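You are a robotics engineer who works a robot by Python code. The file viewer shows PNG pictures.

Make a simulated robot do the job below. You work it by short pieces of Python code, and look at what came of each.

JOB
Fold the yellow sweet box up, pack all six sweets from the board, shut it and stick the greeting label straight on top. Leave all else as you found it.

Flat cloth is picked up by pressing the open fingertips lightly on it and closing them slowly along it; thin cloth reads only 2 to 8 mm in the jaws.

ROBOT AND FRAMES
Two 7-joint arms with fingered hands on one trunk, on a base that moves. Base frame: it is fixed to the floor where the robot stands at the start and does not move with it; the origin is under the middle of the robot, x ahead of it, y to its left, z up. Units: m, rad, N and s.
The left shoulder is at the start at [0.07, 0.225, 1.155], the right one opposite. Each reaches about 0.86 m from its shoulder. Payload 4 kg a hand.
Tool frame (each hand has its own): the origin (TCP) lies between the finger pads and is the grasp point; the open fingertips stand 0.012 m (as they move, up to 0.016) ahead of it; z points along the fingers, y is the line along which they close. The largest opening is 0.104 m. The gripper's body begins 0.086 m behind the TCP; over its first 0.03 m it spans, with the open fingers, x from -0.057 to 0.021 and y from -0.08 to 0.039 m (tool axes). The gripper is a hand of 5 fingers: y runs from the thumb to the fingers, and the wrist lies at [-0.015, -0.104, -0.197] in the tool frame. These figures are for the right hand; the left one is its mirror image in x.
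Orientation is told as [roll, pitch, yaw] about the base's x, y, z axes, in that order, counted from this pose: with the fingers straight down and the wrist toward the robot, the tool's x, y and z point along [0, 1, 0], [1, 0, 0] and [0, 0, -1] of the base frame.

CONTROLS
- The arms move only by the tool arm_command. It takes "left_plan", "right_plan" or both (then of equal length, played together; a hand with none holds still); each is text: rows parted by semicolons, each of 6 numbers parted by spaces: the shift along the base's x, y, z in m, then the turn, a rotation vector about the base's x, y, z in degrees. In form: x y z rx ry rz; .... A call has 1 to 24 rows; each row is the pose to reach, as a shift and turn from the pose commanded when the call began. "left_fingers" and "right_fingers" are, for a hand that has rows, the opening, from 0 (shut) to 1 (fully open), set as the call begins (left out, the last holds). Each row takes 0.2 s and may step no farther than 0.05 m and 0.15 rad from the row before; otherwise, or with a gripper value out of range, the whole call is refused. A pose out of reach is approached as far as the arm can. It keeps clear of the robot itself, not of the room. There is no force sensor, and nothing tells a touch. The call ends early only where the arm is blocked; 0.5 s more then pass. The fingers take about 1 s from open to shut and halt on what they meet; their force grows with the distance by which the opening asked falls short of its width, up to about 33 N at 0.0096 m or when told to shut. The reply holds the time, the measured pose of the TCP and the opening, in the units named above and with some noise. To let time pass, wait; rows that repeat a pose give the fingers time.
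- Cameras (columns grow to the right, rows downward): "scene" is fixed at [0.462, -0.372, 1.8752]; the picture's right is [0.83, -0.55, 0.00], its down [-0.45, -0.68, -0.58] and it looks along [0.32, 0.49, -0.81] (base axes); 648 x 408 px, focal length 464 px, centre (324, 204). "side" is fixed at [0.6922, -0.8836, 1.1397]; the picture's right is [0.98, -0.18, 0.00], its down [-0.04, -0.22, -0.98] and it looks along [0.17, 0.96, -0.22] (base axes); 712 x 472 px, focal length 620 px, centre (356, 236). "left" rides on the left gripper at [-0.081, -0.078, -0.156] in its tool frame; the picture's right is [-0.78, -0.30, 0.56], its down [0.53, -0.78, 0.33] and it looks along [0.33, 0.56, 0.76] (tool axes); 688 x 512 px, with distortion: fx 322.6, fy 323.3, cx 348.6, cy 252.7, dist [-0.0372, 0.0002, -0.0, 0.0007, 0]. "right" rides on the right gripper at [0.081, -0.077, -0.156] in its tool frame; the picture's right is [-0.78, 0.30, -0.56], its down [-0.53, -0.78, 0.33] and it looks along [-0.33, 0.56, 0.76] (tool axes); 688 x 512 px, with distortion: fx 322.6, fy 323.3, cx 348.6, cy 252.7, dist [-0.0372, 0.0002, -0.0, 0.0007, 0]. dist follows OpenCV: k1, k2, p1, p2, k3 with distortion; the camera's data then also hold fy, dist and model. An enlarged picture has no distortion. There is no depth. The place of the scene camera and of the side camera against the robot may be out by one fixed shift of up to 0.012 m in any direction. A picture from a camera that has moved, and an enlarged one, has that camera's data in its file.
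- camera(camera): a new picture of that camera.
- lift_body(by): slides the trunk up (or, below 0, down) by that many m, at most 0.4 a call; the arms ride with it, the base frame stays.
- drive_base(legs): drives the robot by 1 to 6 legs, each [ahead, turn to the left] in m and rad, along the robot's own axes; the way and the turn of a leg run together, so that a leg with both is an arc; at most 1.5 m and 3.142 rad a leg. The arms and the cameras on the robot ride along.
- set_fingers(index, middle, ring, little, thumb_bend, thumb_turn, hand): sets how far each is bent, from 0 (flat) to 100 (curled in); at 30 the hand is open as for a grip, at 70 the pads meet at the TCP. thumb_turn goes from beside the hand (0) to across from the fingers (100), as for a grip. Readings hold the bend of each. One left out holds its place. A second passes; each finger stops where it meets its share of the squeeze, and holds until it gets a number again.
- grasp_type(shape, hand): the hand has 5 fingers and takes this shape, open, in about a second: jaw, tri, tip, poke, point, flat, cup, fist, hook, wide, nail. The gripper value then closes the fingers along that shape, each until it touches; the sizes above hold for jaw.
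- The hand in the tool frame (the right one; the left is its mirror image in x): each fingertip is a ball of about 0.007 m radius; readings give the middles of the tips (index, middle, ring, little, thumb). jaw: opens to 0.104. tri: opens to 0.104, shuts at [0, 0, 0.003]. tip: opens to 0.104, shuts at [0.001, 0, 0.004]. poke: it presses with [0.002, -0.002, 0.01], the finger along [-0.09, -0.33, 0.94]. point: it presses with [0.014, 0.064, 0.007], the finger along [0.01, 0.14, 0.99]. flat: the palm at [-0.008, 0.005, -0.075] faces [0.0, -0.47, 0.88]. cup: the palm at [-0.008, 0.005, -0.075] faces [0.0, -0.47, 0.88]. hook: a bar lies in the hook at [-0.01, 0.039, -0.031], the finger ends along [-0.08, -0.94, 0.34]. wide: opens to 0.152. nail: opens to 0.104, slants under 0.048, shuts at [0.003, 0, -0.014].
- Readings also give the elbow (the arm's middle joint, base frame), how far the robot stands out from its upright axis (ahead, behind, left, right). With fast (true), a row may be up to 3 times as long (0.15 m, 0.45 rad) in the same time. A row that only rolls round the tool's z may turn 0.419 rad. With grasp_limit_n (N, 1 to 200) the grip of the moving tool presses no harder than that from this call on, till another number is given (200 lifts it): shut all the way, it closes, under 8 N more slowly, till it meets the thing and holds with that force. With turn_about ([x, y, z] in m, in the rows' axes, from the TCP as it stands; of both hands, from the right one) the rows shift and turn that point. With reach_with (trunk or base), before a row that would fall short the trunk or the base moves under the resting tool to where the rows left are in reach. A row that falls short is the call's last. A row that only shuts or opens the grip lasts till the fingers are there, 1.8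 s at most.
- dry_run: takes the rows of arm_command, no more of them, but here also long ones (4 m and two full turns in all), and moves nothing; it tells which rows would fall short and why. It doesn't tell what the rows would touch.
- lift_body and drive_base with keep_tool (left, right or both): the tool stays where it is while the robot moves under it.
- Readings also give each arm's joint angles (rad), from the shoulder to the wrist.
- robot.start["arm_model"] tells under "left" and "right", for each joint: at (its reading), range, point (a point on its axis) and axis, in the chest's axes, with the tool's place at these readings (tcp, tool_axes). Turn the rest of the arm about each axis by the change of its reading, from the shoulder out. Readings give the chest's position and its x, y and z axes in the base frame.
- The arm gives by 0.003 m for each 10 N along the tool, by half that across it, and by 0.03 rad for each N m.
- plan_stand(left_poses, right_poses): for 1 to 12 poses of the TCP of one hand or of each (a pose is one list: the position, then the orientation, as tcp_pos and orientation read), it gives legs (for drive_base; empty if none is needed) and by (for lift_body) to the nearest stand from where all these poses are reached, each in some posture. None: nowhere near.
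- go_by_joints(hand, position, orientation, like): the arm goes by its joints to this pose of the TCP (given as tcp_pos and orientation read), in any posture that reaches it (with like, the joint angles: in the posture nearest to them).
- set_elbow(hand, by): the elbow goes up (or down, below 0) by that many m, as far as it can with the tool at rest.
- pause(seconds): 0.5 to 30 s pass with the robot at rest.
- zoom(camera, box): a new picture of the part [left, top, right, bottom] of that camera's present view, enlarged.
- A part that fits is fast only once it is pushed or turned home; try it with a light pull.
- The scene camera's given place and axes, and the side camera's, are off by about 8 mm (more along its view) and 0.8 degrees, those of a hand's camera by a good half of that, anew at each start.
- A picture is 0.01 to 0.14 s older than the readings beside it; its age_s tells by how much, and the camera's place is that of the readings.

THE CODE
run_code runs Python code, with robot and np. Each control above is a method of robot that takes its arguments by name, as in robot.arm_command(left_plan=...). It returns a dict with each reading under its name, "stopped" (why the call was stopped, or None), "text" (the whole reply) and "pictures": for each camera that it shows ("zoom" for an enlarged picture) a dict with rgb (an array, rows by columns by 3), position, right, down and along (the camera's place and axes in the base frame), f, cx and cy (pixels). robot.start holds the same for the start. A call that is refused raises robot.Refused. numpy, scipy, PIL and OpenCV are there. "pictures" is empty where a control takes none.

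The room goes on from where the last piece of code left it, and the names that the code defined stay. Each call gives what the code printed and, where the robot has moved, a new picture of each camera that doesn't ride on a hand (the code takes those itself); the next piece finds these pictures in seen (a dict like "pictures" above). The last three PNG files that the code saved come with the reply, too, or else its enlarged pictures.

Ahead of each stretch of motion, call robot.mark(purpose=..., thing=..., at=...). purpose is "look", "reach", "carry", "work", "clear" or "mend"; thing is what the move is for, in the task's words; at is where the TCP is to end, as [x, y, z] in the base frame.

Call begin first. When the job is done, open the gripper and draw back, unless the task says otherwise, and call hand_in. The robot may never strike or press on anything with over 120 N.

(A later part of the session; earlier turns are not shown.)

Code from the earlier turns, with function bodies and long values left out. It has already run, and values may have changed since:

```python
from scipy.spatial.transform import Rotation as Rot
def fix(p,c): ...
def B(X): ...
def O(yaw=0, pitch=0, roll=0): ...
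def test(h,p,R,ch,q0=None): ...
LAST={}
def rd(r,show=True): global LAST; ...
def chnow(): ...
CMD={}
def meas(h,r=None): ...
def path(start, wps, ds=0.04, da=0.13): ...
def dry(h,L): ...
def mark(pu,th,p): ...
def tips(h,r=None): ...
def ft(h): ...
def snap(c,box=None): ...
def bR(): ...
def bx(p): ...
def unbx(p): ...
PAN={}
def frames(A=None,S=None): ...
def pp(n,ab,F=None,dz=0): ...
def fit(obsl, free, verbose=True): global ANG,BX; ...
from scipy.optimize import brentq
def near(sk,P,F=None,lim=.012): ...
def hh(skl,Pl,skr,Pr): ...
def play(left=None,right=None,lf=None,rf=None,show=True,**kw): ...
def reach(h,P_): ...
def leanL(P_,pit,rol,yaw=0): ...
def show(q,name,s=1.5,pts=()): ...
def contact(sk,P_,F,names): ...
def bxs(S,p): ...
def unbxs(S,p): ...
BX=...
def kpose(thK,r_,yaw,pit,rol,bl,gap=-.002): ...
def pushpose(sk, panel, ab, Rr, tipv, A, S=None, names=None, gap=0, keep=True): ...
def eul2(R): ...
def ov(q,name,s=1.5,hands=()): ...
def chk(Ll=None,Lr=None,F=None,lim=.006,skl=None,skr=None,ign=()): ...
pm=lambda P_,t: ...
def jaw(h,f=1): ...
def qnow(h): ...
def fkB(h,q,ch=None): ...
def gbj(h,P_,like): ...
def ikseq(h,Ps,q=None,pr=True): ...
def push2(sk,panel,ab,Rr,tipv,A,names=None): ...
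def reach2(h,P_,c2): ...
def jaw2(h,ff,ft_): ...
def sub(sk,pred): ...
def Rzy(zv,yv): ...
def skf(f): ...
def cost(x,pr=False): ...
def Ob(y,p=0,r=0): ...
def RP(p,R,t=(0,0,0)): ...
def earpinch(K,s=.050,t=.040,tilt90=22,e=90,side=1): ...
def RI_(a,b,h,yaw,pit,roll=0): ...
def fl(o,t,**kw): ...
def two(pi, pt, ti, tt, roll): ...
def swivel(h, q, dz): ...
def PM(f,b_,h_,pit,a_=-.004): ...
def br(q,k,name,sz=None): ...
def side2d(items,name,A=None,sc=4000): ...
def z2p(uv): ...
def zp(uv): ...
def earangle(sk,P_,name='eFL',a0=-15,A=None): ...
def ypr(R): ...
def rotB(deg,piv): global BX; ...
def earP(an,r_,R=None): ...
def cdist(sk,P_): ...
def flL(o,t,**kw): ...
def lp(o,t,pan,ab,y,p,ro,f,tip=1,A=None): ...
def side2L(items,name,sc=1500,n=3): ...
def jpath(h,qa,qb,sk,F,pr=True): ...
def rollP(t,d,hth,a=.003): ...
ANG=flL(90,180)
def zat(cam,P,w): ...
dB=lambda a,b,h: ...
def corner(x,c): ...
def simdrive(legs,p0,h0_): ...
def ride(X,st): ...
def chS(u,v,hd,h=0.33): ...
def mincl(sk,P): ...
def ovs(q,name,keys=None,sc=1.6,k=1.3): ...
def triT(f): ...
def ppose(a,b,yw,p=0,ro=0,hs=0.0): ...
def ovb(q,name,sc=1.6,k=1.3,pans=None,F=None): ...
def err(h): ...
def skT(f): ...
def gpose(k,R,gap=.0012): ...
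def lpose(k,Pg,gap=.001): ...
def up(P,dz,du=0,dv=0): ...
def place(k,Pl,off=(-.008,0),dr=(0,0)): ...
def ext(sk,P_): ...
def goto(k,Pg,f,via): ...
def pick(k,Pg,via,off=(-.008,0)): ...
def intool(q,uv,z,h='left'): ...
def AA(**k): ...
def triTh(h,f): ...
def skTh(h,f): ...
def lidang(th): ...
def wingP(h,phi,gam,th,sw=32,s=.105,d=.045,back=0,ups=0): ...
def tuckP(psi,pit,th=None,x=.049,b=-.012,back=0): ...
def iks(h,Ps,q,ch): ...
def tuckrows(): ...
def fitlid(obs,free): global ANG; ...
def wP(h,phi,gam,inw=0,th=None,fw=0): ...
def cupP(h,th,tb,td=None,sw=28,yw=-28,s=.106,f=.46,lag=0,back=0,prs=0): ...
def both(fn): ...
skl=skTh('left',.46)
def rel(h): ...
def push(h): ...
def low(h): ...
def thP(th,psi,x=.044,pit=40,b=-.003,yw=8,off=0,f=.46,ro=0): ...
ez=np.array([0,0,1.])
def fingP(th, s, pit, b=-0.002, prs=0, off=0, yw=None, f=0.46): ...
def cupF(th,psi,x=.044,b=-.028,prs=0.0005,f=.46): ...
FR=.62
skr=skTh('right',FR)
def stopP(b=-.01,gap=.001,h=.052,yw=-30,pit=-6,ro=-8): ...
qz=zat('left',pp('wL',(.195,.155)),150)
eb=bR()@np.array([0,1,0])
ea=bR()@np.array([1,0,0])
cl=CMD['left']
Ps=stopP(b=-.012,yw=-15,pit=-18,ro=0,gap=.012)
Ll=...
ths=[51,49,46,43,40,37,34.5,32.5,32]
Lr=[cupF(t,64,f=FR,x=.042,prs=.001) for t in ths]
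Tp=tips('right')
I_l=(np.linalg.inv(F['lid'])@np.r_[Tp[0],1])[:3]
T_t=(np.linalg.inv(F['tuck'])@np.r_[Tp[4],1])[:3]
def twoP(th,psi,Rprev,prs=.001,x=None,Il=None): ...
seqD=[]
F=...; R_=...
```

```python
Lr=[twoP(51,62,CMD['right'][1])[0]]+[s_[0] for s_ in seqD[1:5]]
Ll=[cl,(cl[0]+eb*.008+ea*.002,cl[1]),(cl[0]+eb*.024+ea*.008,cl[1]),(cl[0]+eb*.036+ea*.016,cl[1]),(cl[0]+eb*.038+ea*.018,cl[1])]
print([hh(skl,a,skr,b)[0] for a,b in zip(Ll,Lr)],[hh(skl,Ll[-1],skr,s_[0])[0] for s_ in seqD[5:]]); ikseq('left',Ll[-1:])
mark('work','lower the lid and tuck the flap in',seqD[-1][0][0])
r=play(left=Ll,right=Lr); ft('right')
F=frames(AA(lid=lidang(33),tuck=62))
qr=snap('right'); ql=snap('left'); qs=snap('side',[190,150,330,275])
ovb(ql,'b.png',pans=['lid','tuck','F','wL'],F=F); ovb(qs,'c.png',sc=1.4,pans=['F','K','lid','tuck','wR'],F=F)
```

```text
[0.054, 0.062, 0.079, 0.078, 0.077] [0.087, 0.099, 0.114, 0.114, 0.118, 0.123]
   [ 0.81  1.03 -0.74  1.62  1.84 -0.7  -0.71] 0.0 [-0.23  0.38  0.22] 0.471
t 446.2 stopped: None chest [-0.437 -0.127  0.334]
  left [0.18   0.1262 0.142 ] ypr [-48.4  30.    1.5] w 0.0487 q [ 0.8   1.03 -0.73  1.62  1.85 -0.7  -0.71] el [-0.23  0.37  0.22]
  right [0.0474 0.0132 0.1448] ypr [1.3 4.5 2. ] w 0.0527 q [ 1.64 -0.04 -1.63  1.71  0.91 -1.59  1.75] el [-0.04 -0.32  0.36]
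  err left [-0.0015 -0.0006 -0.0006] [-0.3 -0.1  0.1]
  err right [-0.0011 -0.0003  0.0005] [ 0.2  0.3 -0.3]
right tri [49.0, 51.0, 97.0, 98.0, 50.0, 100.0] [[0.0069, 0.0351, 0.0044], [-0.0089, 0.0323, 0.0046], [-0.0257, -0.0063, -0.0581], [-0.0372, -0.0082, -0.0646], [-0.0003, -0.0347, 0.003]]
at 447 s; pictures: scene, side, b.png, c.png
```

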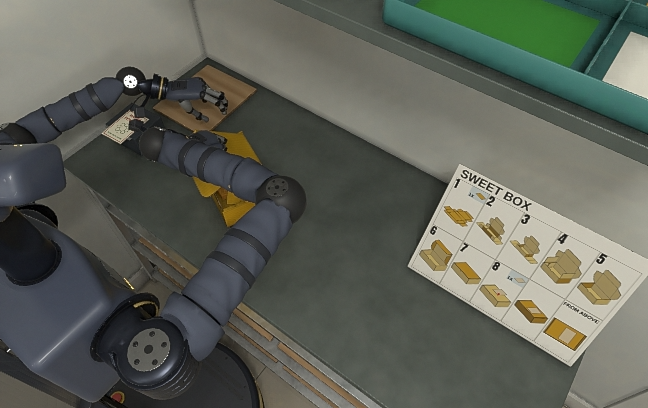

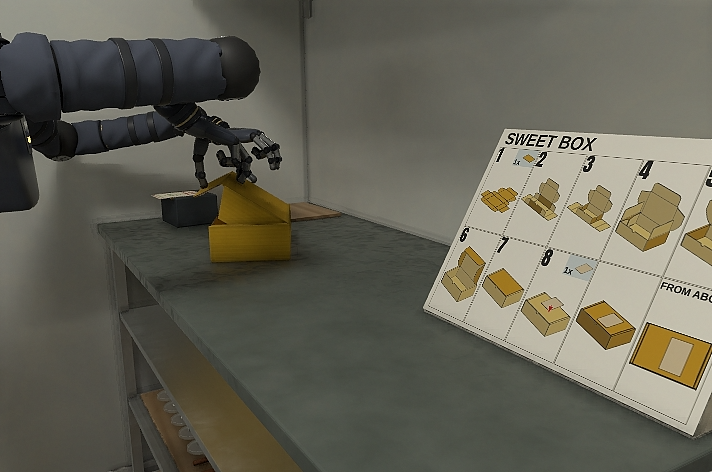

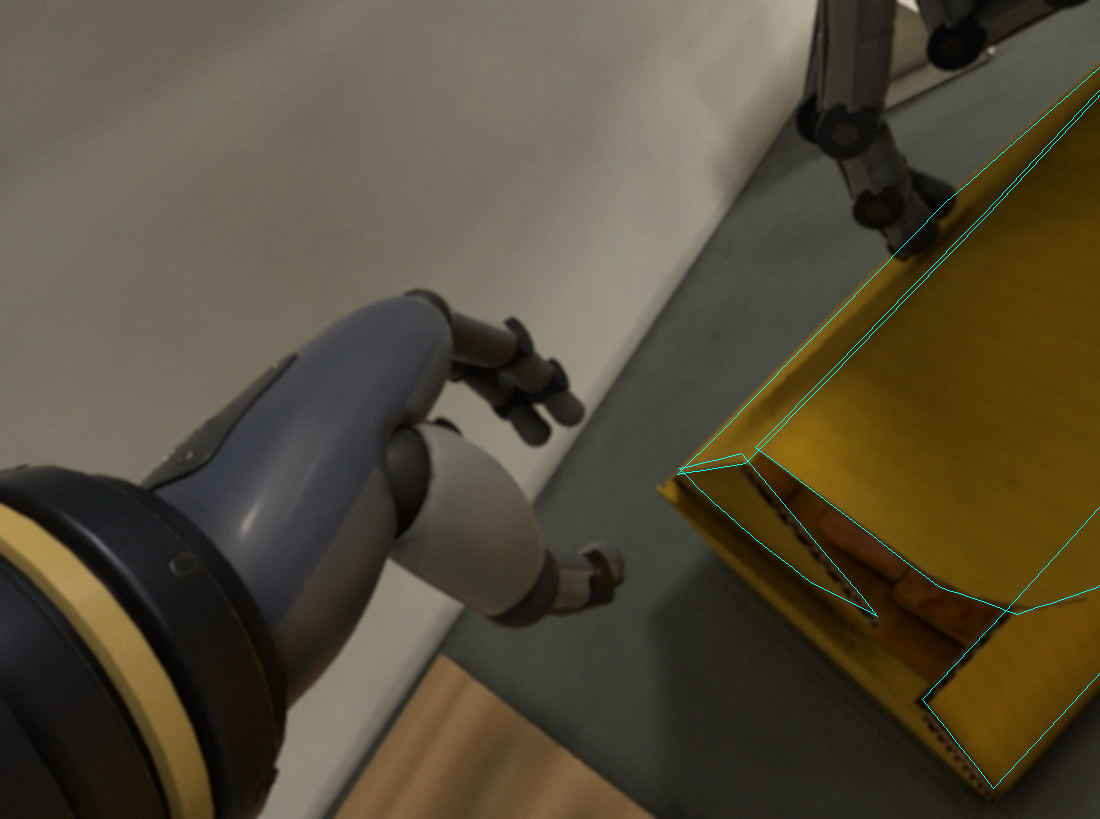

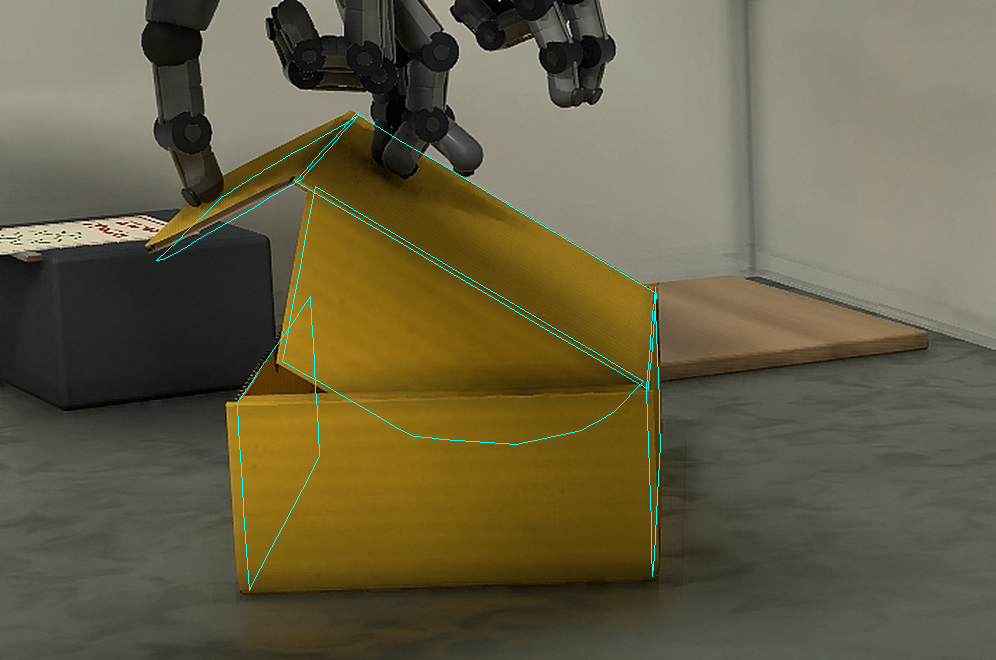

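```python
print(LAST['text'])
r=robot.camera(camera='right'); print({k:v for k,v in r.items() if k.startswith('right_') and 'joint' not in k}); print(r['text'][:300])
br(fix(r['pictures']['right'],'right'),1.4,'a.png',(1100,819))
```

```text
clock: 446.2
left_tcp_pos: [0.732, 0.5839, 0.9656]
left_orientation: [0.026, -0.523, -0.505]
left_gripper_width: 0.0487
left_shape: tri
left_bend: [52.0, 51.0, 95.0, 96.0, 50.0, 100.0]
left_fingertips: [[-0.0092, 0.0313, 0.003], [0.009, 0.0316, 0.0036], [0.0249, -0.0072, -0.056], [0.0359, -0.0078, -0.062], [0.0005, -0.0323, 0.0034]]
left_joint angles: [0.805, 1.035, -0.726, 1.621, 1.847, -0.7, -0.714]
left_elbow: [0.2651, 0.6793, 1.0435]
right_tcp_pos: [0.6446, 0.4332, 0.9684]
right_orientation: [0.035, -0.078, 0.362]
right_gripper_width: 0.0527
right_shape: tri
right_bend: [49.0, 51.0, 97.0, 98.0, 50.0, 100.0]
right_fingertips: [[0.0069, 0.0351, 0.0044], [-0.0089, 0.0323, 0.0046], [-0.0257, -0.0063, -0.0581], [-0.0372, -0.0082, -0.0646], [-0.0003, -0.0347, 0.003]]
right_joint angles: [1.637, -0.037, -1.63, 1.712, 0.908, -1.593, 1.752]
right_elbow: [0.672, 0.0898, 1.1804]
left joints allow a turn about the tool's z of: [2.443, -0.175]
right joints allow a turn about the tool's z of: [1.047, -2.967]
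trunk travel left (down, up): [-0.649, 0.291]
robot x, y, heading: [0.2324, 0.1385, 0.342]
stands out: [0.661, 0.27, 0.578, 0.308]
chest position: [0.2349, 0.1399, 1.1573]
chest axes: [[0.9417, 0.3364, -0.0002], [-0.3364, 0.9417, 0.0], [0.0002, 0.0001, 1.0]]
{}
taken
at 447 s; pictures: a.png
```

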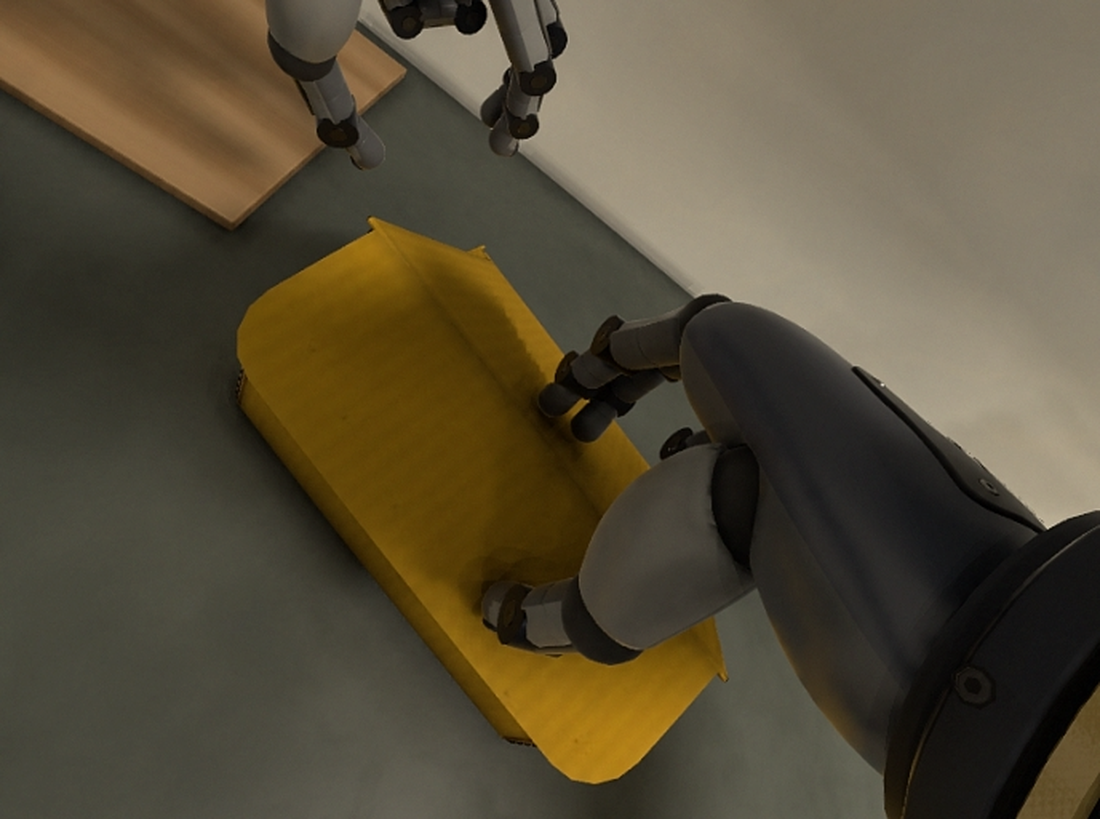

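```python
Ra=[twoP(32.5,69,seqD[4][0][1])[0],seqD[5][0],seqD[6][0]]
r=play(right=Ra,rf=.57,show=False); print(LAST['right_gripper_width'],err('right').round(4)); ft('right')
ovb(snap('side',[190,150,330,275]),'a.png',sc=1.4,pans=['F','K','lid','tuck','wR'],F=frames(AA(lid=lidang(32),tuck=88)))
r=play(right=[seqD[7][0],seqD[8][0]],rf=.51); ft('right')
F=frames(AA(lid=lidang(31),tuck=111))
ql=snap('left'); qs=snap('side',[190,150,330,275])
ovb(ql,'b.png',pans=['lid','tuck','F','wL'],F=F); ovb(qs,'c.png',sc=1.4,pans=['F','K','lid','tuck','wR'],F=F)
```

```text
0.046 [-0.0038  0.0005  0.0015]
right tri [50.0, 54.0, 99.0, 100.0, 54.0, 100.0] [[0.0095, 0.0328, 0.0038], [-0.0084, 0.0299, 0.0036], [-0.0245, -0.0061, -0.0609], [-0.036, -0.0069, -0.0677], [0.0012, -0.0303, 0.0026]]
t 448.6 stopped: None chest [-0.437 -0.128  0.33 ]
  left [0.1796 0.1266 0.142 ] ypr [-48.4  30.1   1.6] w 0.0487 q [ 0.81  1.03 -0.73  1.62  1.84 -0.7  -0.71] el [-0.23  0.38  0.22]
  right [0.0525 0.0098 0.1263] ypr [12.5 31.1  1.4] w 0.0534 q [ 1.59  0.   -1.87  1.94  0.32 -1.59  1.92] el [-0.04 -0.34  0.33]
  err right [-0.0044  0.0006  0.0001] [ 0.1  0.3 -0. ]
right tri [50.0, 50.0, 95.0, 97.0, 50.0, 99.0] [[0.0092, 0.0352, 0.0038], [-0.0092, 0.0326, 0.0041], [-0.0253, -0.0067, -0.0559], [-0.0367, -0.0069, -0.0634], [0.0011, -0.0347, 0.0038]]
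at 449 s; pictures: scene, side, a.png, b.png, c.png
```

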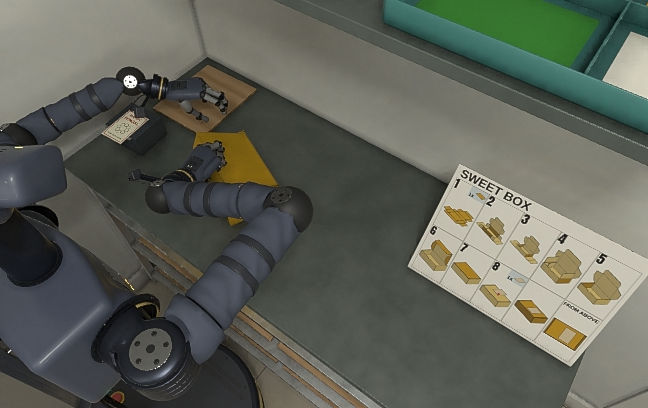

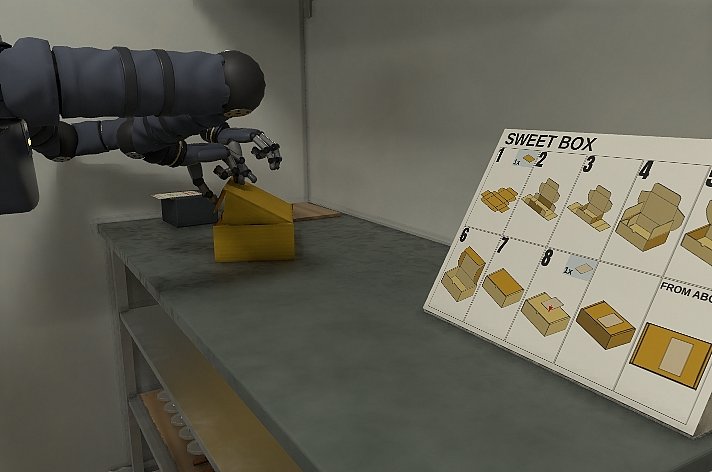

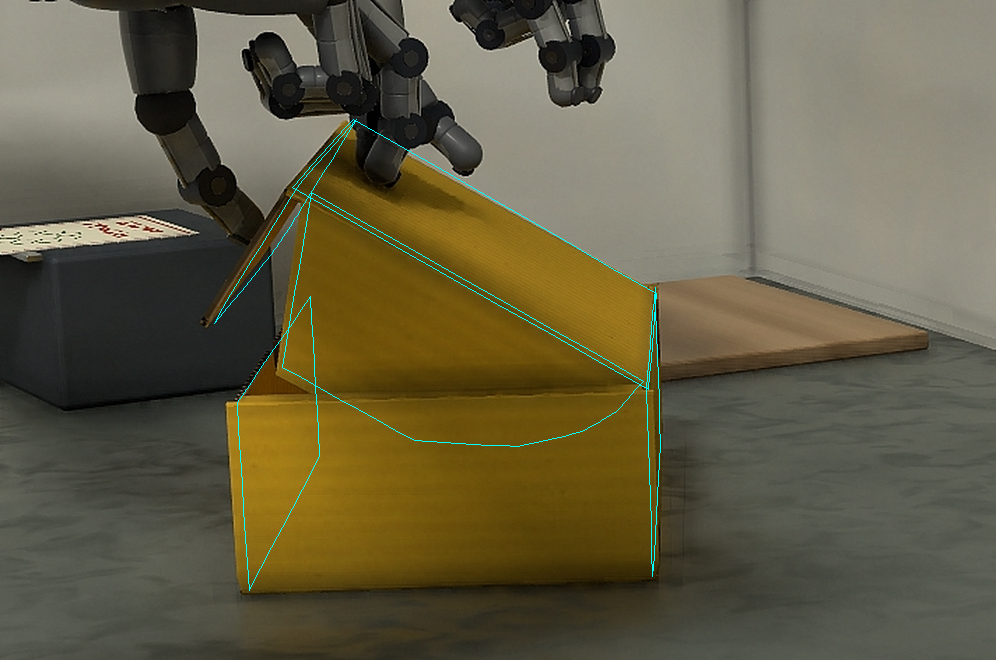

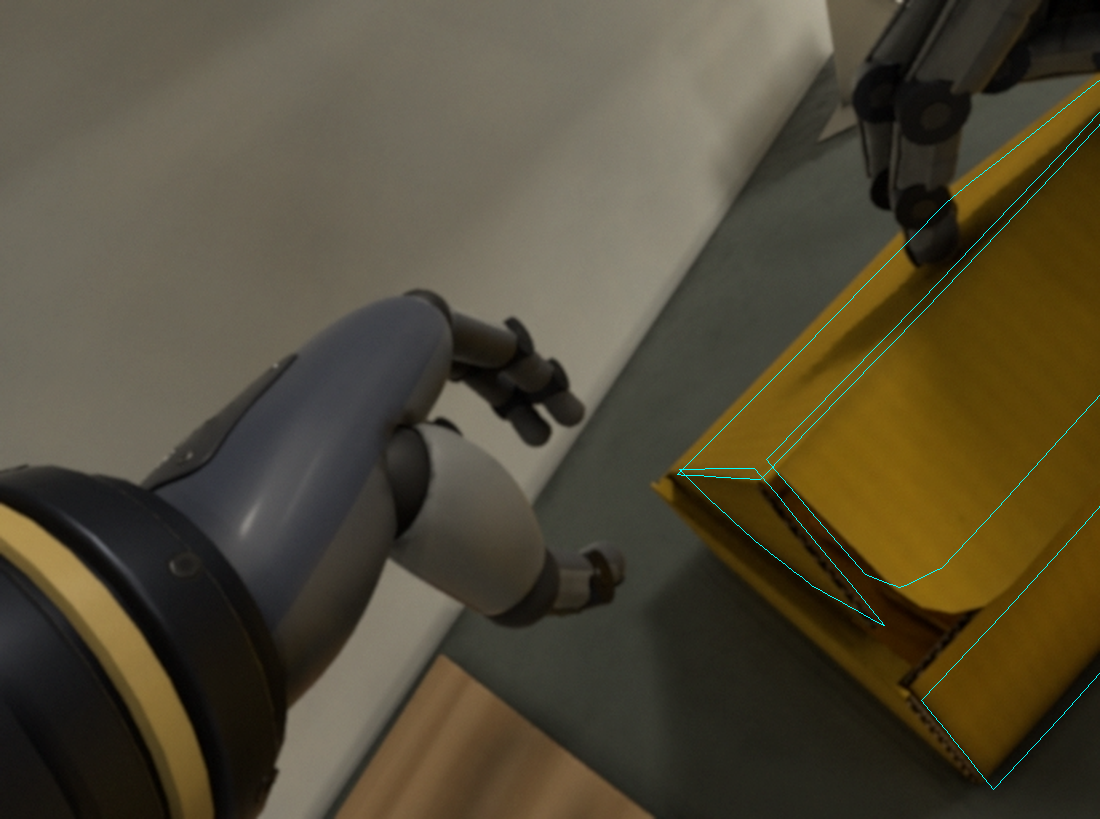

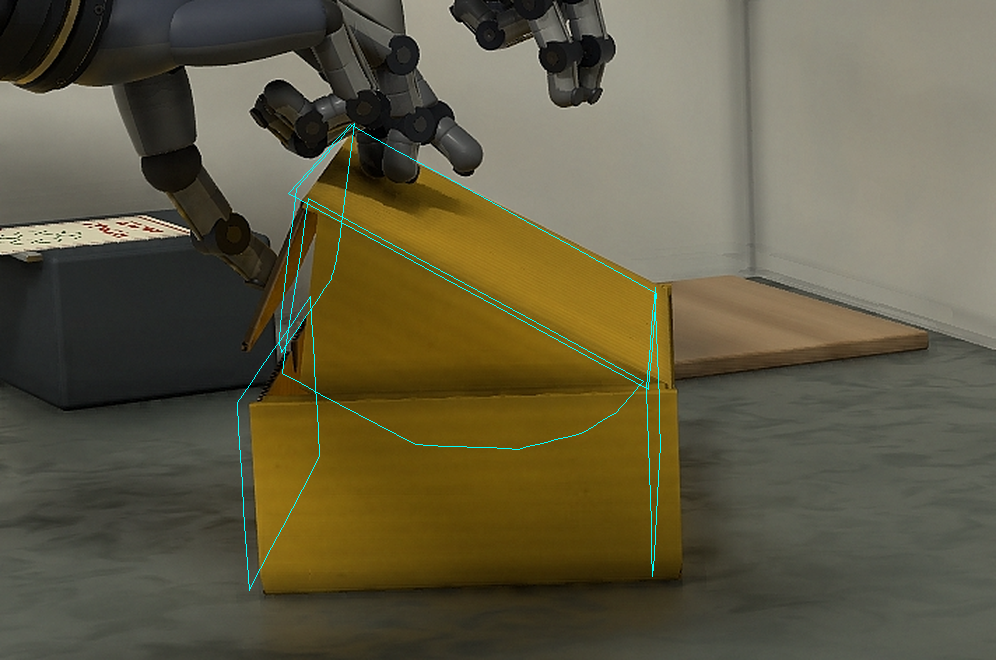

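```python
ANG['lid']=lidang(31); ANG['tuck']=94
fit([(qs,1.4,'F',(-.147,-.1175),(250,404),-.003),(qs,1.4,'F',(-.076,-.1175),(263,593),-.003),(qs,1.4,'K',(.076,-.1175),(682,577),-.003),(qs,1.4,'K',(.147,.1175),(672,284),-.003),
     (ql,1.6,'F',(-.147,.1155),(905,690),-.0015),(ql,1.6,'K',(.147,.1175),(653,484),-.003),(ql,1.6,'lid',(.296,.107),(752,482),-.003),(qs,1.4,'lid',(.296,-.107),(298,198),-.003),
     (qs,1.4,'tuck',(.361,-.084),(244,349),-.0015),(ql,1.6,'tuck',(.343,.102),(920,607),-.003),(ql,1.6,'tuck',(.361,.084),(1000,597),-.003)],['u','v','th','K','lid','tuck'])
print(BX,180-ANG['K']-ANG['lid']); F=frames(); Tp=tips('right')
print([(np.linalg.inv(F['lid'])@np.r_[t,1])[:3].round(4) for t in Tp[:2]],(np.linalg.inv(F['tuck'])@np.r_[Tp[4],1])[:3].round(4),'tip',unbx(pp('tuck',(.361,0),F,-.003)).round(4))
qz=snap('side',[205,170,275,235]); br(qz,1.8,'a.png',(1068,708)); ovb(snap('right'),'b.png',pans=['F','lid','tuck'])
```

```text
{'u': np.float64(110.7), 'v': np.float64(-0.6), 'th': np.float64(-23.6), 'K': np.float64(91.9), 'lid': np.float64(59.2), 'tuck': np.float64(94.0)} res mm [0.4 0.9 0.7 1.1 1.  1.  1.3 1.3 1.4 4.1 2.1]
{'c': array([ 0.1107, -0.0006,  0.    ]), 'th': np.float64(-23.62230461158523), 'tilt': 0} 28.909430110489602
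[array([ 0.2787,  0.0125, -0.0109]), array([ 0.2696, -0.0034, -0.0137])] [ 0.339  -0.0293 -0.0078] tip [-0.0855 -0.      0.0832]
at 449 s; pictures: a.png, b.png
```

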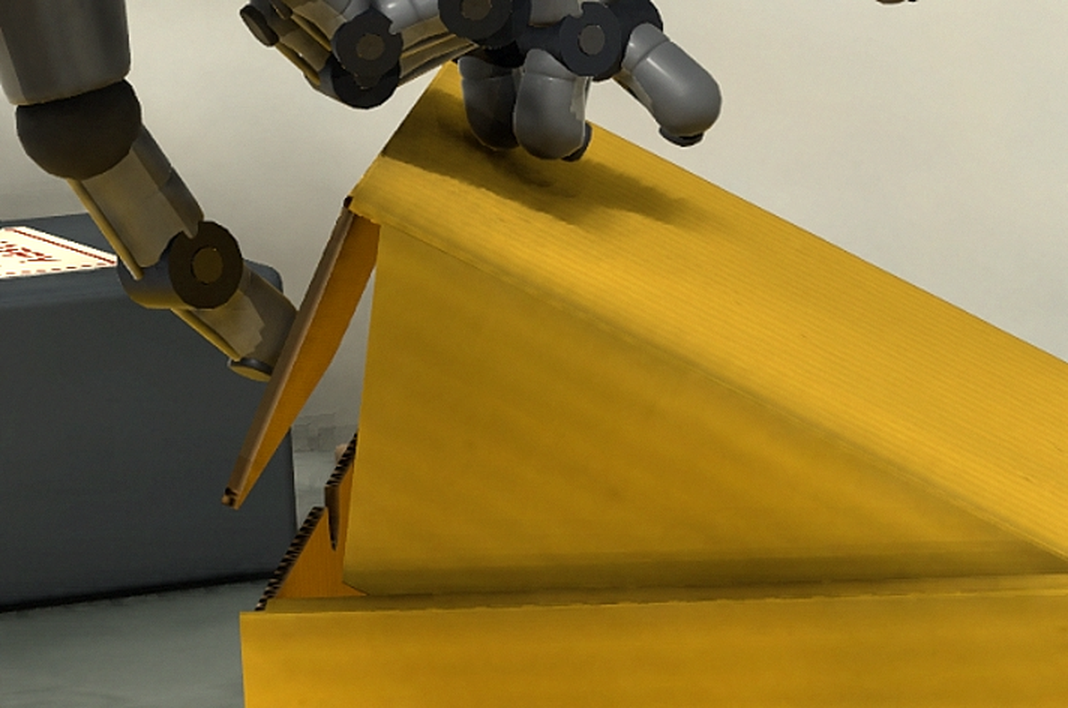

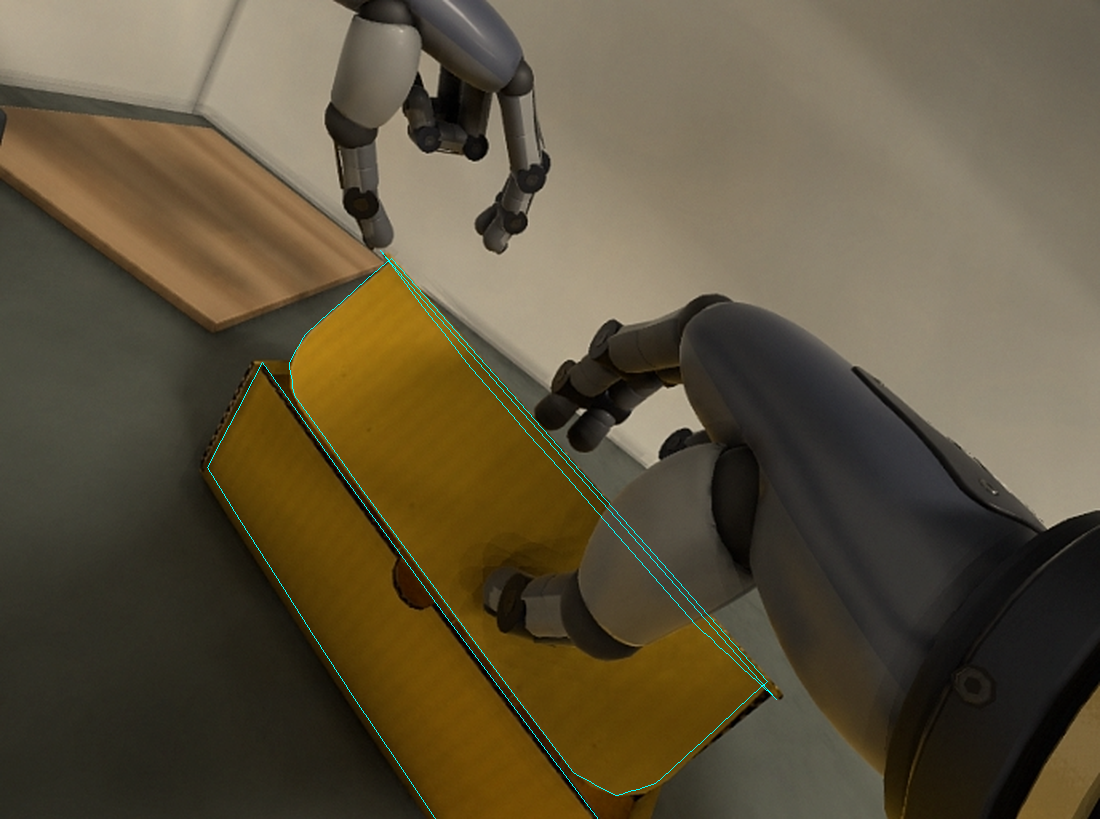

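```python
def armsk(h,P_,q0=None,f=.46):
    q,e,el,wr=test(h,P_[0],P_[1],chnow(),qnow(h) if q0 is None else q0); sh=fkB(h,q)[1][1]
    C,r_,t=skTh(h,f); X=P_[0]+C@P_[1].T
    E=np.array([el+(wr-el)*s for s in np.linspace(0,1,12)]); U=np.array([sh+(el-sh)*s for s in np.linspace(0,1,8)])
    return np.r_[X,E,U],np.r_[r_,np.linspace(.056,.042,12),[.06]*8],t+['fore']*12+['upper']*8,q,el,e
def aa(A,Bq):
    D=np.linalg.norm(A[0][:,None]-Bq[0][None],axis=2)-A[1][:,None]-Bq[1][None]; i,j=np.unravel_index(D.argmin(),D.shape); return round(float(D[i,j]),3),A[2][i],Bq[2][j]
ANG['K']=91.; ANG['lid']=lidang(29)
Rnow=armsk('right',meas('right'),f=.51); Rend=armsk('right',up(meas('right'),-.02,.012),f=.51)
for b,yw,pit,ro in ((-.005,-15,-18,0),(0,-30,-10,-10),(0,-45,-5,-10),(0,-45,10,-10),(0,-60,10,0),(0,-60,25,0),(0,-30,-10,-25),(.01,-45,5,-20)):
    P_=stopP(b=b,yw=yw,pit=pit,ro=ro); A=armsk('left',P_,np.array([1.3,.5,-1.1,1.1,1.5,-1.2,-.3]))
    print(b,yw,pit,ro,near(skl,P_,frames(),.012),aa(A,Rnow),aa(A,Rend)[0],A[3].round(2),A[4].round(2),reach('left',P_))
```

```text
-0.005 -15 -18 0 {'K': (0.0019, 'th2'), 'lid': (0.0068, 'th2')} (0.021, 'upper', 'cam') 0.032 [ 1.32  0.27 -1.3   1.03  1.25 -1.29  0.05] [-0.05  0.17  0.26] 0.576
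0 -30 -10 -10 {'K': (0.0019, 'th2'), 'lid': (0.0053, 'th2')} (0.027, 'upper', 'cam') 0.038 [ 1.27  0.31 -1.19  0.97  1.48 -1.24 -0.31] [-0.06  0.18  0.24] 0.585
0 -45 -5 -10 {'K': (0.0019, 'th2'), 'lid': (0.004, 'th2')} (0.022, 'upper', 'cam') 0.032 [ 1.25  0.29 -1.12  0.91  1.59 -1.3  -0.65] [-0.06  0.18  0.24] 0.592
0 -45 10 -10 {'K': (0.0009, 'th2'), 'lid': (0.0011, 'th2')} (0.015, 'cam', 'mid1') 0.025 [ 1.13  0.4  -0.99  1.05  1.7  -1.17 -0.77] [-0.08  0.21  0.21] 0.574
0 -60 10 0 {'K': (-0.001, 'th2'), 'lid': (-0.001, 'th2')} (0.009, 'cam', 'mid1') 0.017 [ 1.13  0.4  -0.99  1.08  1.7  -1.22 -1.01] [-0.08  0.21  0.21] 0.569
0 -60 25 0 {'K': (-0.0041, 'th2'), 'lid': (-0.0041, 'th2')} (0.023, 'cam', 'idx2') 0.025 [ 0.99  0.42 -0.8   1.08  1.85 -1.2  -1.19] [-0.1   0.22  0.17] 0.57
0 -30 -10 -25 {'K': (0.0019, 'th2'), 'lid': (0.0073, 'th2')} (0.004, 'upper', 'cam') 0.013 [ 1.27  0.2  -1.07  0.63  1.63 -1.37 -0.46] [-0.05  0.15  0.24] 0.621
0.01 -45 5 -20 {'K': (0.0019, 'th2'), 'lid': (0.0041, 'th2')} (0.015, 'upper', 'cam') 0.023 [ 1.21  0.26 -0.97  0.7   1.74 -1.38 -0.84] [-0.06  0.17  0.23] 0.615
at 449 s; pictures: none, as the robot has not moved
```

```python
eb=bR()@np.array([0,1,0]); ea=bR()@np.array([1,0,0]); cl=CMD['left']
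Ps=stopP(b=-.002,yw=-25,pit=-15,ro=-5,gap=.010)
Wm=(np.array([.245,.075,.125]),O(-48,3,-2))
La=path(cl,[Wm],.04,.13); Lb=path(Wm,[(Ps[0]+ea*.008+eb*.03+ez*.03,O(-48.5,-12,-5)),Ps],.04,.13)
q=qnow('left')
for i,P_ in enumerate(La+Lb):
    A=armsk('left',P_,q); q=A[3]; print(i,near(skl,P_,frames(),.018),aa(A,Rnow),A[4].round(2))
dry('left',La+Lb)
```

```text
0 {} (0.117, 'cam', 'palm') [-0.2   0.36  0.22]
1 {} (0.104, 'cam', 'palm') [-0.16  0.34  0.23]
2 {} (0.099, 'cam', 'palm') [-0.13  0.31  0.24]
3 {} (0.098, 'upper', 'cam') [-0.1   0.28  0.26]
4 {} (0.085, 'upper', 'cam') [-0.09  0.26  0.26]
5 {} (0.068, 'upper', 'cam') [-0.08  0.23  0.26]
6 {} (0.048, 'upper', 'cam') [-0.06  0.21  0.26]
7 {} (0.027, 'upper', 'cam') [-0.05  0.17  0.26]
8 {'K': (0.015, 'th2'), 'lid': (0.0153, 'th2')} (0.021, 'upper', 'cam') [-0.05  0.17  0.26]
9 {'K': (0.0109, 'th2'), 'lid': (0.0148, 'th2')} (0.015, 'upper', 'cam') [-0.05  0.16  0.25]
dry left 10 every row is in reach
at 449 s; pictures: scene, side
```

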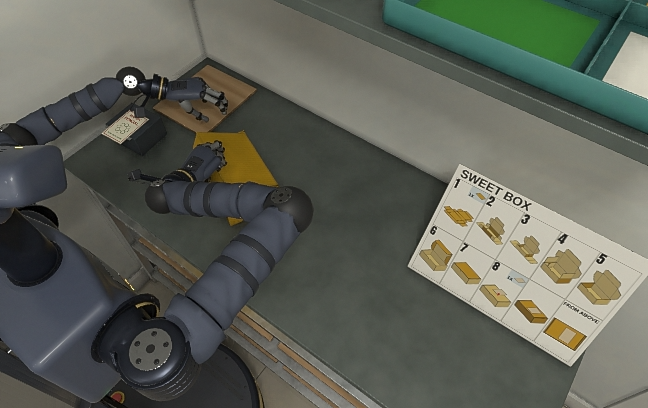

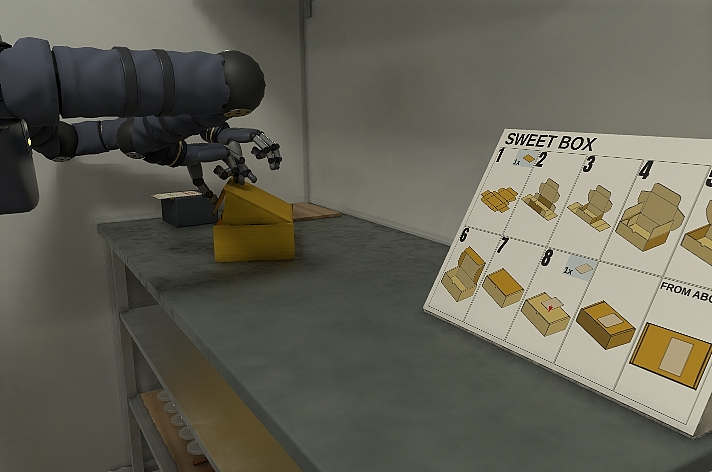

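```python
Ps1=stopP(b=-.002,yw=-25,pit=-15,ro=-5,gap=.001)
mark('reach','back wall of the sweet box, to steady it',Ps1[0])
LL=La+Lb
r=play(left=LL[:5],show=False); print(B(LAST['left_elbow']).round(2),play.ok)
if B(LAST['left_elbow'])[2]<.31: r=rd(robot.set_elbow(hand='left',by=0.08),False); print(B(LAST['left_elbow']).round(2), LAST['stands out'])
r=play(left=LL[5:]+path(Ps,[Ps1],.005)); ft('left')
qs=snap('side',[190,150,330,275]); ovb(qs,'c.png',sc=1.4,pans=['F','K','lid','tuck','wR'])
```

```text
[-0.09  0.26  0.26] True
[-0.09  0.27  0.32] [0.745, 0.27, 0.465, 0.308]
t 453.9 stopped: None chest [-0.437 -0.127  0.335]
  left [ 0.2107 -0.0642  0.0471] ypr [-48.5 -15.   -5.1] w 0.0466 q [ 1.51  0.3  -1.71  0.99  1.76 -1.04 -0.17] el [-0.05  0.17  0.31]
  right [0.0546 0.0094 0.1274] ypr [12.4 31.1  1.6] w 0.0527 q [ 1.59 -0.   -1.88  1.94  0.31 -1.59  1.93] el [-0.04 -0.33  0.34]
  err left [ 0.0005 -0.0035  0.0005] [-0.1  0.   0.2]
left tri [52.0, 51.0, 95.0, 96.0, 53.0, 100.0] [[-0.0092, 0.0313, 0.003], [0.009, 0.0316, 0.0036], [0.0249, -0.0072, -0.056], [0.0359, -0.0078, -0.062], [0.001, -0.0293, 0.0026]]
at 454 s; pictures: scene, side, c.png
```

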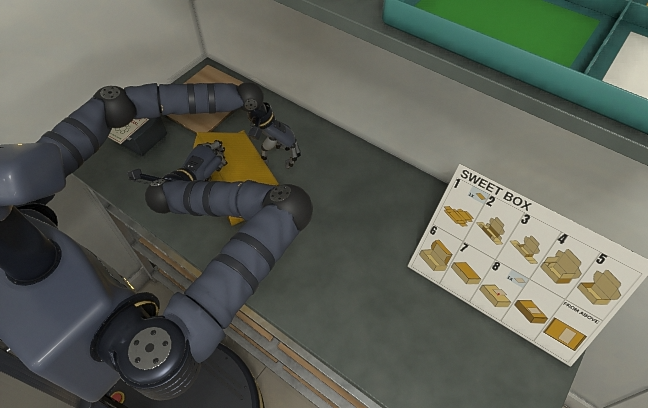

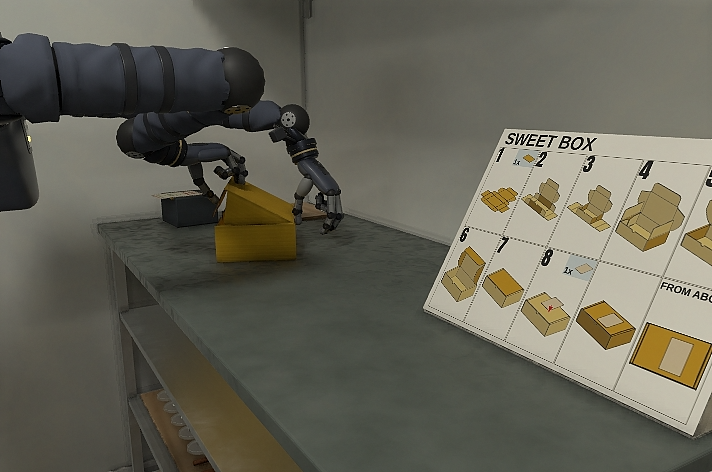

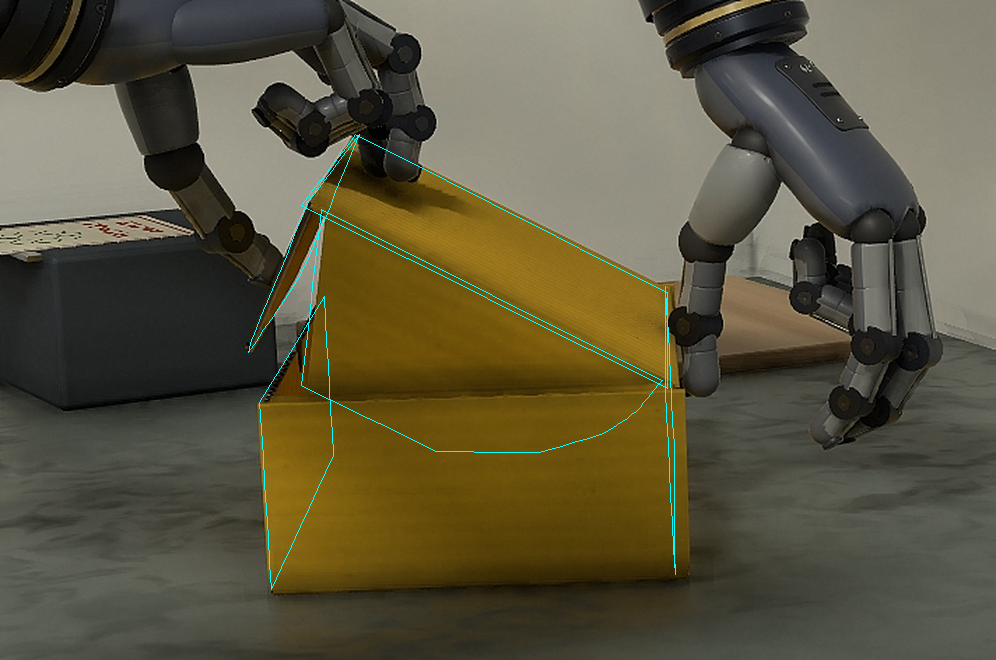

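```python
qs=snap('side',[170,130,370,285]); ovb(qs,'a.png',sc=1.4,pans=['F','K','lid','tuck'])
qc=zat('scene',bx([0,0,.07]),150); ovb(qc,'b.png',sc=1.4,pans=['F','K','lid','tuck'])
qr=snap('right'); ovb(qr,'c.png',sc=1.5,pans=['F','K','lid','tuck'])
print(PAN.keys())
for n in ['F','K','lid','tuck','wL','wR']: print(n,PAN[n])
print(unbx(tips('right')).round(4)); print(unbx(tips('left')).round(4)); print(I_l,T_t)
```

```text
dict_keys(['base', 'F', 'K', 'lid', 'tuck', 'eFR', 'eKR', 'oR', 'bR', 'iR', 'wR', 'eFL', 'eKL', 'oL', 'bL', 'iL', 'wL'])
F ('base', array([-0.076 ,  0.    , -0.0015]), (0, 1, 0), array([[-0.076 , -0.1155,  0.    ],
       [-0.147 , -0.1155,  0.    ],
       [-0.147 ,  0.1155,  0.    ],
       [-0.076 ,  0.1155,  0.    ]]))
K ('base', array([ 0.076 ,  0.    , -0.0015]), (0, -1, 0), array([[ 0.076 , -0.1155,  0.    ],
       [ 0.147 , -0.1155,  0.    ],
       [ 0.147 ,  0.1155,  0.    ],
       [ 0.076 ,  0.1155,  0.    ]]))
lid ('K', array([ 0.147 ,  0.    , -0.0015]), (0, -1, 0), array([[ 0.147, -0.107,  0.   ],
       [ 0.296, -0.107,  0.   ],
       [ 0.296,  0.107,  0.   ],
       [ 0.147,  0.107,  0.   ]]))
tuck ('lid', array([ 0.296 ,  0.    , -0.0015]), (0, -1, 0), array([[ 0.296, -0.102,  0.   ],
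       [ 0.343, -0.102,  0.   ],
       [ 0.355, -0.097,  0.   ],
       [ 0.361, -0.084,  0.   ],
       [ 0.361,  0.084,  0.   ],
       [ 0.355,  0.097,  0.   ],
       [ 0.343,  0.102,  0.   ],
       [ 0.296,  0.102,  0.   ]]))
wL ('lid', array([ 0.    ,  0.106 , -0.0015]), (1, 0, 0), array([[0.15 , 0.106, 0.   ],
       [0.153, 0.121, 0.   ],
       [0.16 , 0.134, 0.   ],
       [0.178, 0.151, 0.   ],
       [0.212, 0.168, 0.   ],
       [0.267, 0.168, 0.   ],
       [0.289, 0.106, 0.   ]]))
wR ('lid', array([ 0.    , -0.106 , -0.0015]), (-1, 0, 0), array([[ 0.15 , -0.106,  0.   ],
       [ 0.153, -0.121,  0.   ],
       [ 0.16 , -0.134,  0.   ],
       [ 0.178, -0.151,  0.   ],
       [ 0.212, -0.168,  0.   ],
       [ 0.267, -0.168,  0.   ],
       [ 0.289, -0.106,  0.   ]]))
[[-0.0352  0.012   0.1404]
 [-0.0248 -0.0024  0.1412]
 [-0.0672 -0.0551  0.1712]
 [-0.0644 -0.066   0.1756]
 [-0.079  -0.0285  0.1078]]
[[ 0.1401 -0.0393  0.0369]
 [ 0.1475 -0.0228  0.0347]
 [ 0.1359  0.0059  0.1007]
 [ 0.1414  0.016   0.1057]
 [ 0.0912 -0.0054  0.052 ]]
[ 0.2718  0.0132 -0.0091] [ 0.3388 -0.0289 -0.012 ]
at 454 s; pictures: a.png, b.png, c.png
```

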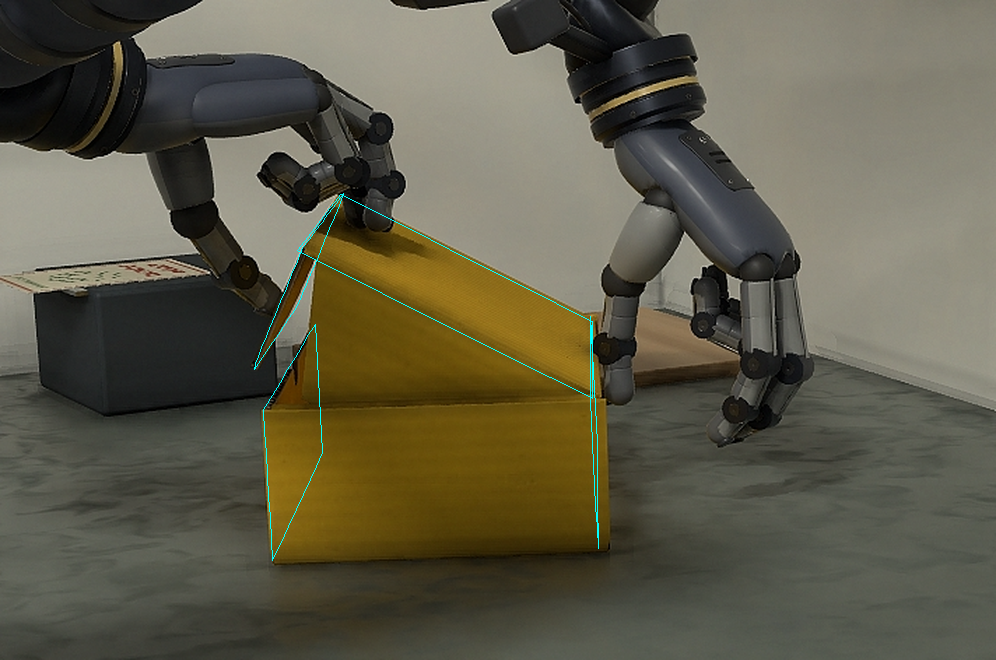

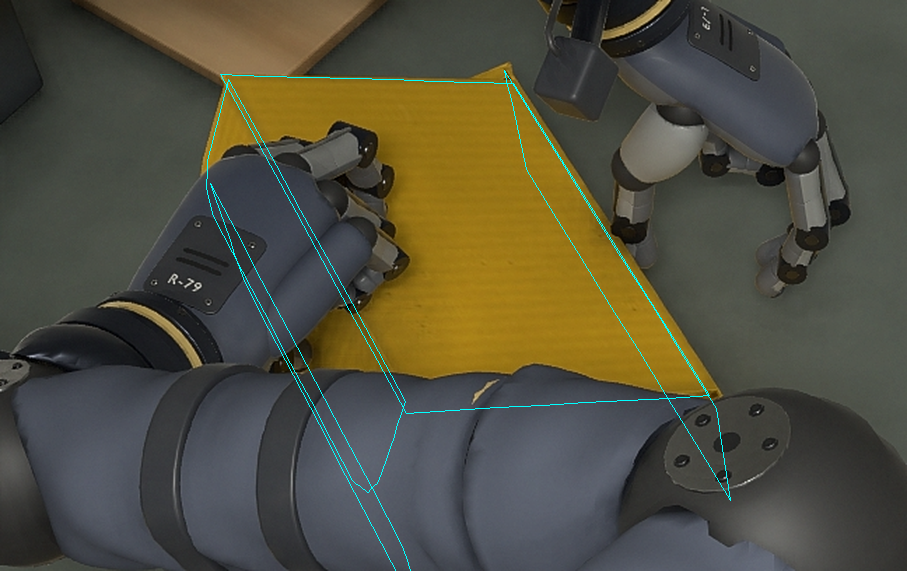

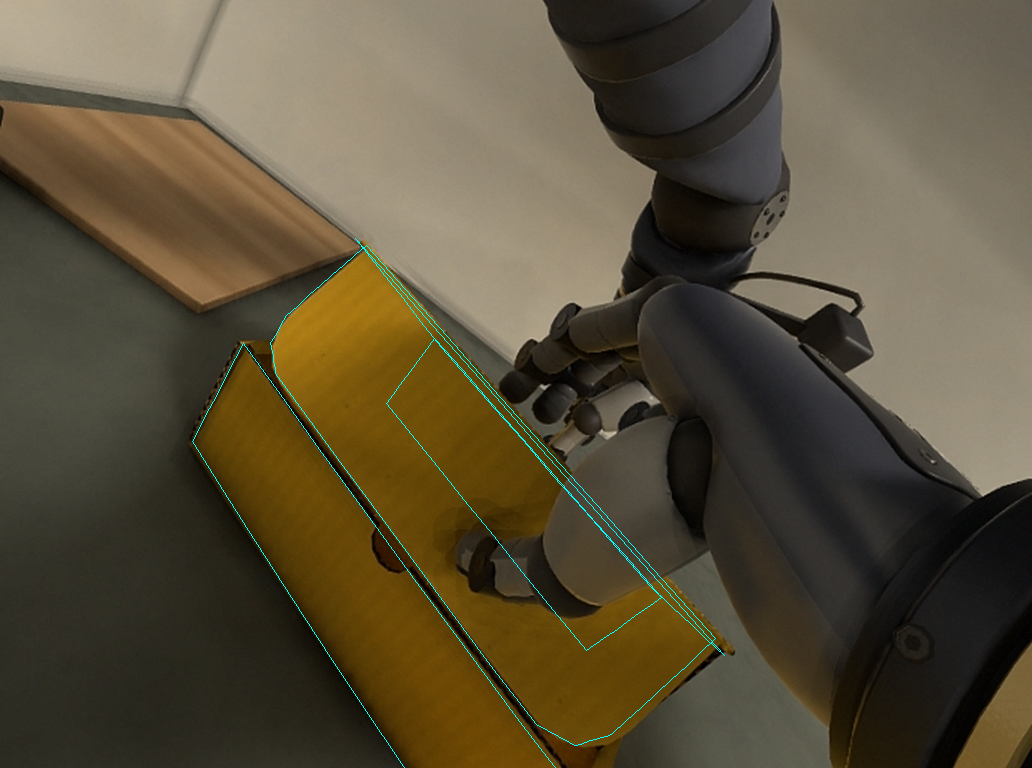

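```python
BX['c']=np.array([0.1125,-0.0013,0.])
F=frames(); T=tips('right')
inv=lambda n,p,F:(np.linalg.inv(F[n])@np.r_[p,1])[:3]
print(inv('lid',T[0],F),inv('lid',T[1],F),inv('tuck',T[4],F))
I_l=inv('lid',T[0],F); T_t=inv('tuck',T[4],F)
Rp=meas('right')[1]
for th,psi in [(29,94),(29,100),(29,106),(28,112),(26,112),(23,110),(21,108),(18,106),(15,104)]:
    P,f=twoP(th,psi,Rp); Rp=P[1]
    Ft=frames(AA(lid=lidang(th),tuck=psi))
    t=triTh('right',f)@P[1].T+P[0]
    print(th,psi,P[0].round(4),np.round(ypr(P[1]),1),round(f,3),'tip',unbx(pp('tuck',(.361,0),Ft)).round(4),'tip out',unbx(pp('tuck',(.361,0),Ft,-.003)).round(4),'thumb',unbx(t[4]).round(4))
print(meas('right')[0],CMD['right'][0])
```

```text
[ 0.2792  0.0119 -0.0092] [ 0.2706 -0.0025 -0.015 ] [ 0.3374 -0.0286 -0.0102]
29 94 [0.0544 0.0101 0.1273] [10. 29.  2.] 0.499 tip [-0.0817 -0.      0.0822] tip out [-0.0844 -0.      0.0834] thumb [-0.0815 -0.0286  0.1081]
29 100 [0.0561 0.0093 0.126 ] [12. 32.  2.] 0.489 tip [-0.0753 -0.      0.0798] tip out [-0.0781 -0.      0.0808] thumb [-0.0778 -0.0286  0.1056]
29 106 [0.0579 0.0085 0.1249] [15. 35.  1.] 0.478 tip [-0.0687 -0.      0.0781] tip out [-0.0716 -0.      0.0787] thumb [-0.0739 -0.0286  0.1035]
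28 112 [0.0589 0.0081 0.1218] [18. 38. -1.] 0.466 tip [-0.0621 -0.      0.0746] tip out [-0.0651 -0.      0.075 ] thumb [-0.0704 -0.0286  0.0992]
26 112 [0.0574 0.0087 0.1172] [19. 40. -1.] 0.466 tip [-0.0622  0.      0.0699] tip out [-0.0652  0.      0.0701] thumb [-0.0713 -0.0286  0.0941]
23 110 [0.0548 0.0098 0.1105] [20. 41. -1.] 0.47 tip [-0.0643 -0.      0.0627] tip out [-0.0673 -0.      0.0629] thumb [-0.0738 -0.0286  0.0868]
21 108 [0.053  0.0106 0.106 ] [20. 41. -1.] 0.474 tip [-0.0662 -0.      0.0579] tip out [-0.0692 -0.      0.0581] thumb [-0.0758 -0.0286  0.082 ]
18 106 [0.0509 0.0115 0.099 ] [20. 42. -2.] 0.478 tip [-0.0677  0.      0.0505] tip out [-0.0707  0.      0.0506] thumb [-0.0777 -0.0286  0.0745]
15 104 [0.0491 0.0123 0.0919] [21. 43. -2.] 0.481 tip [-0.0688  0.      0.043 ] tip out [-0.0718  0.      0.0431] thumb [-0.0792 -0.0286  0.0668]
[0.0546 0.0094 0.1274] [0.0569 0.0092 0.1261]
at 454 s; pictures: none, as the robot has not moved
```

```python
Rp=meas('right')[1]
AL=armsk('left',meas('left'),qnow('left'),.46)
print(aa(armsk('right',meas('right'),qnow('right'),.5),AL))
for th,psi in [(29,100),(29,106),(28,111),(26,111),(23,110),(21,108)]:
    P,f=twoP(th,psi,Rp); Rp=P[1]
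    print(th,psi,aa(armsk('right',P,qnow('right'),f),AL))
```

```text
(0.049, 'cam', 'upper')
29 100 (0.051, 'palm', 'fore')
29 106 (0.054, 'palm', 'fore')
28 111 (0.059, 'mid1', 'fore')
26 111 (0.064, 'mid1', 'fore')
23 110 (0.07, 'mid1', 'fore')
21 108 (0.074, 'mid1', 'fore')
at 454 s; pictures: none, as the robot has not moved
```

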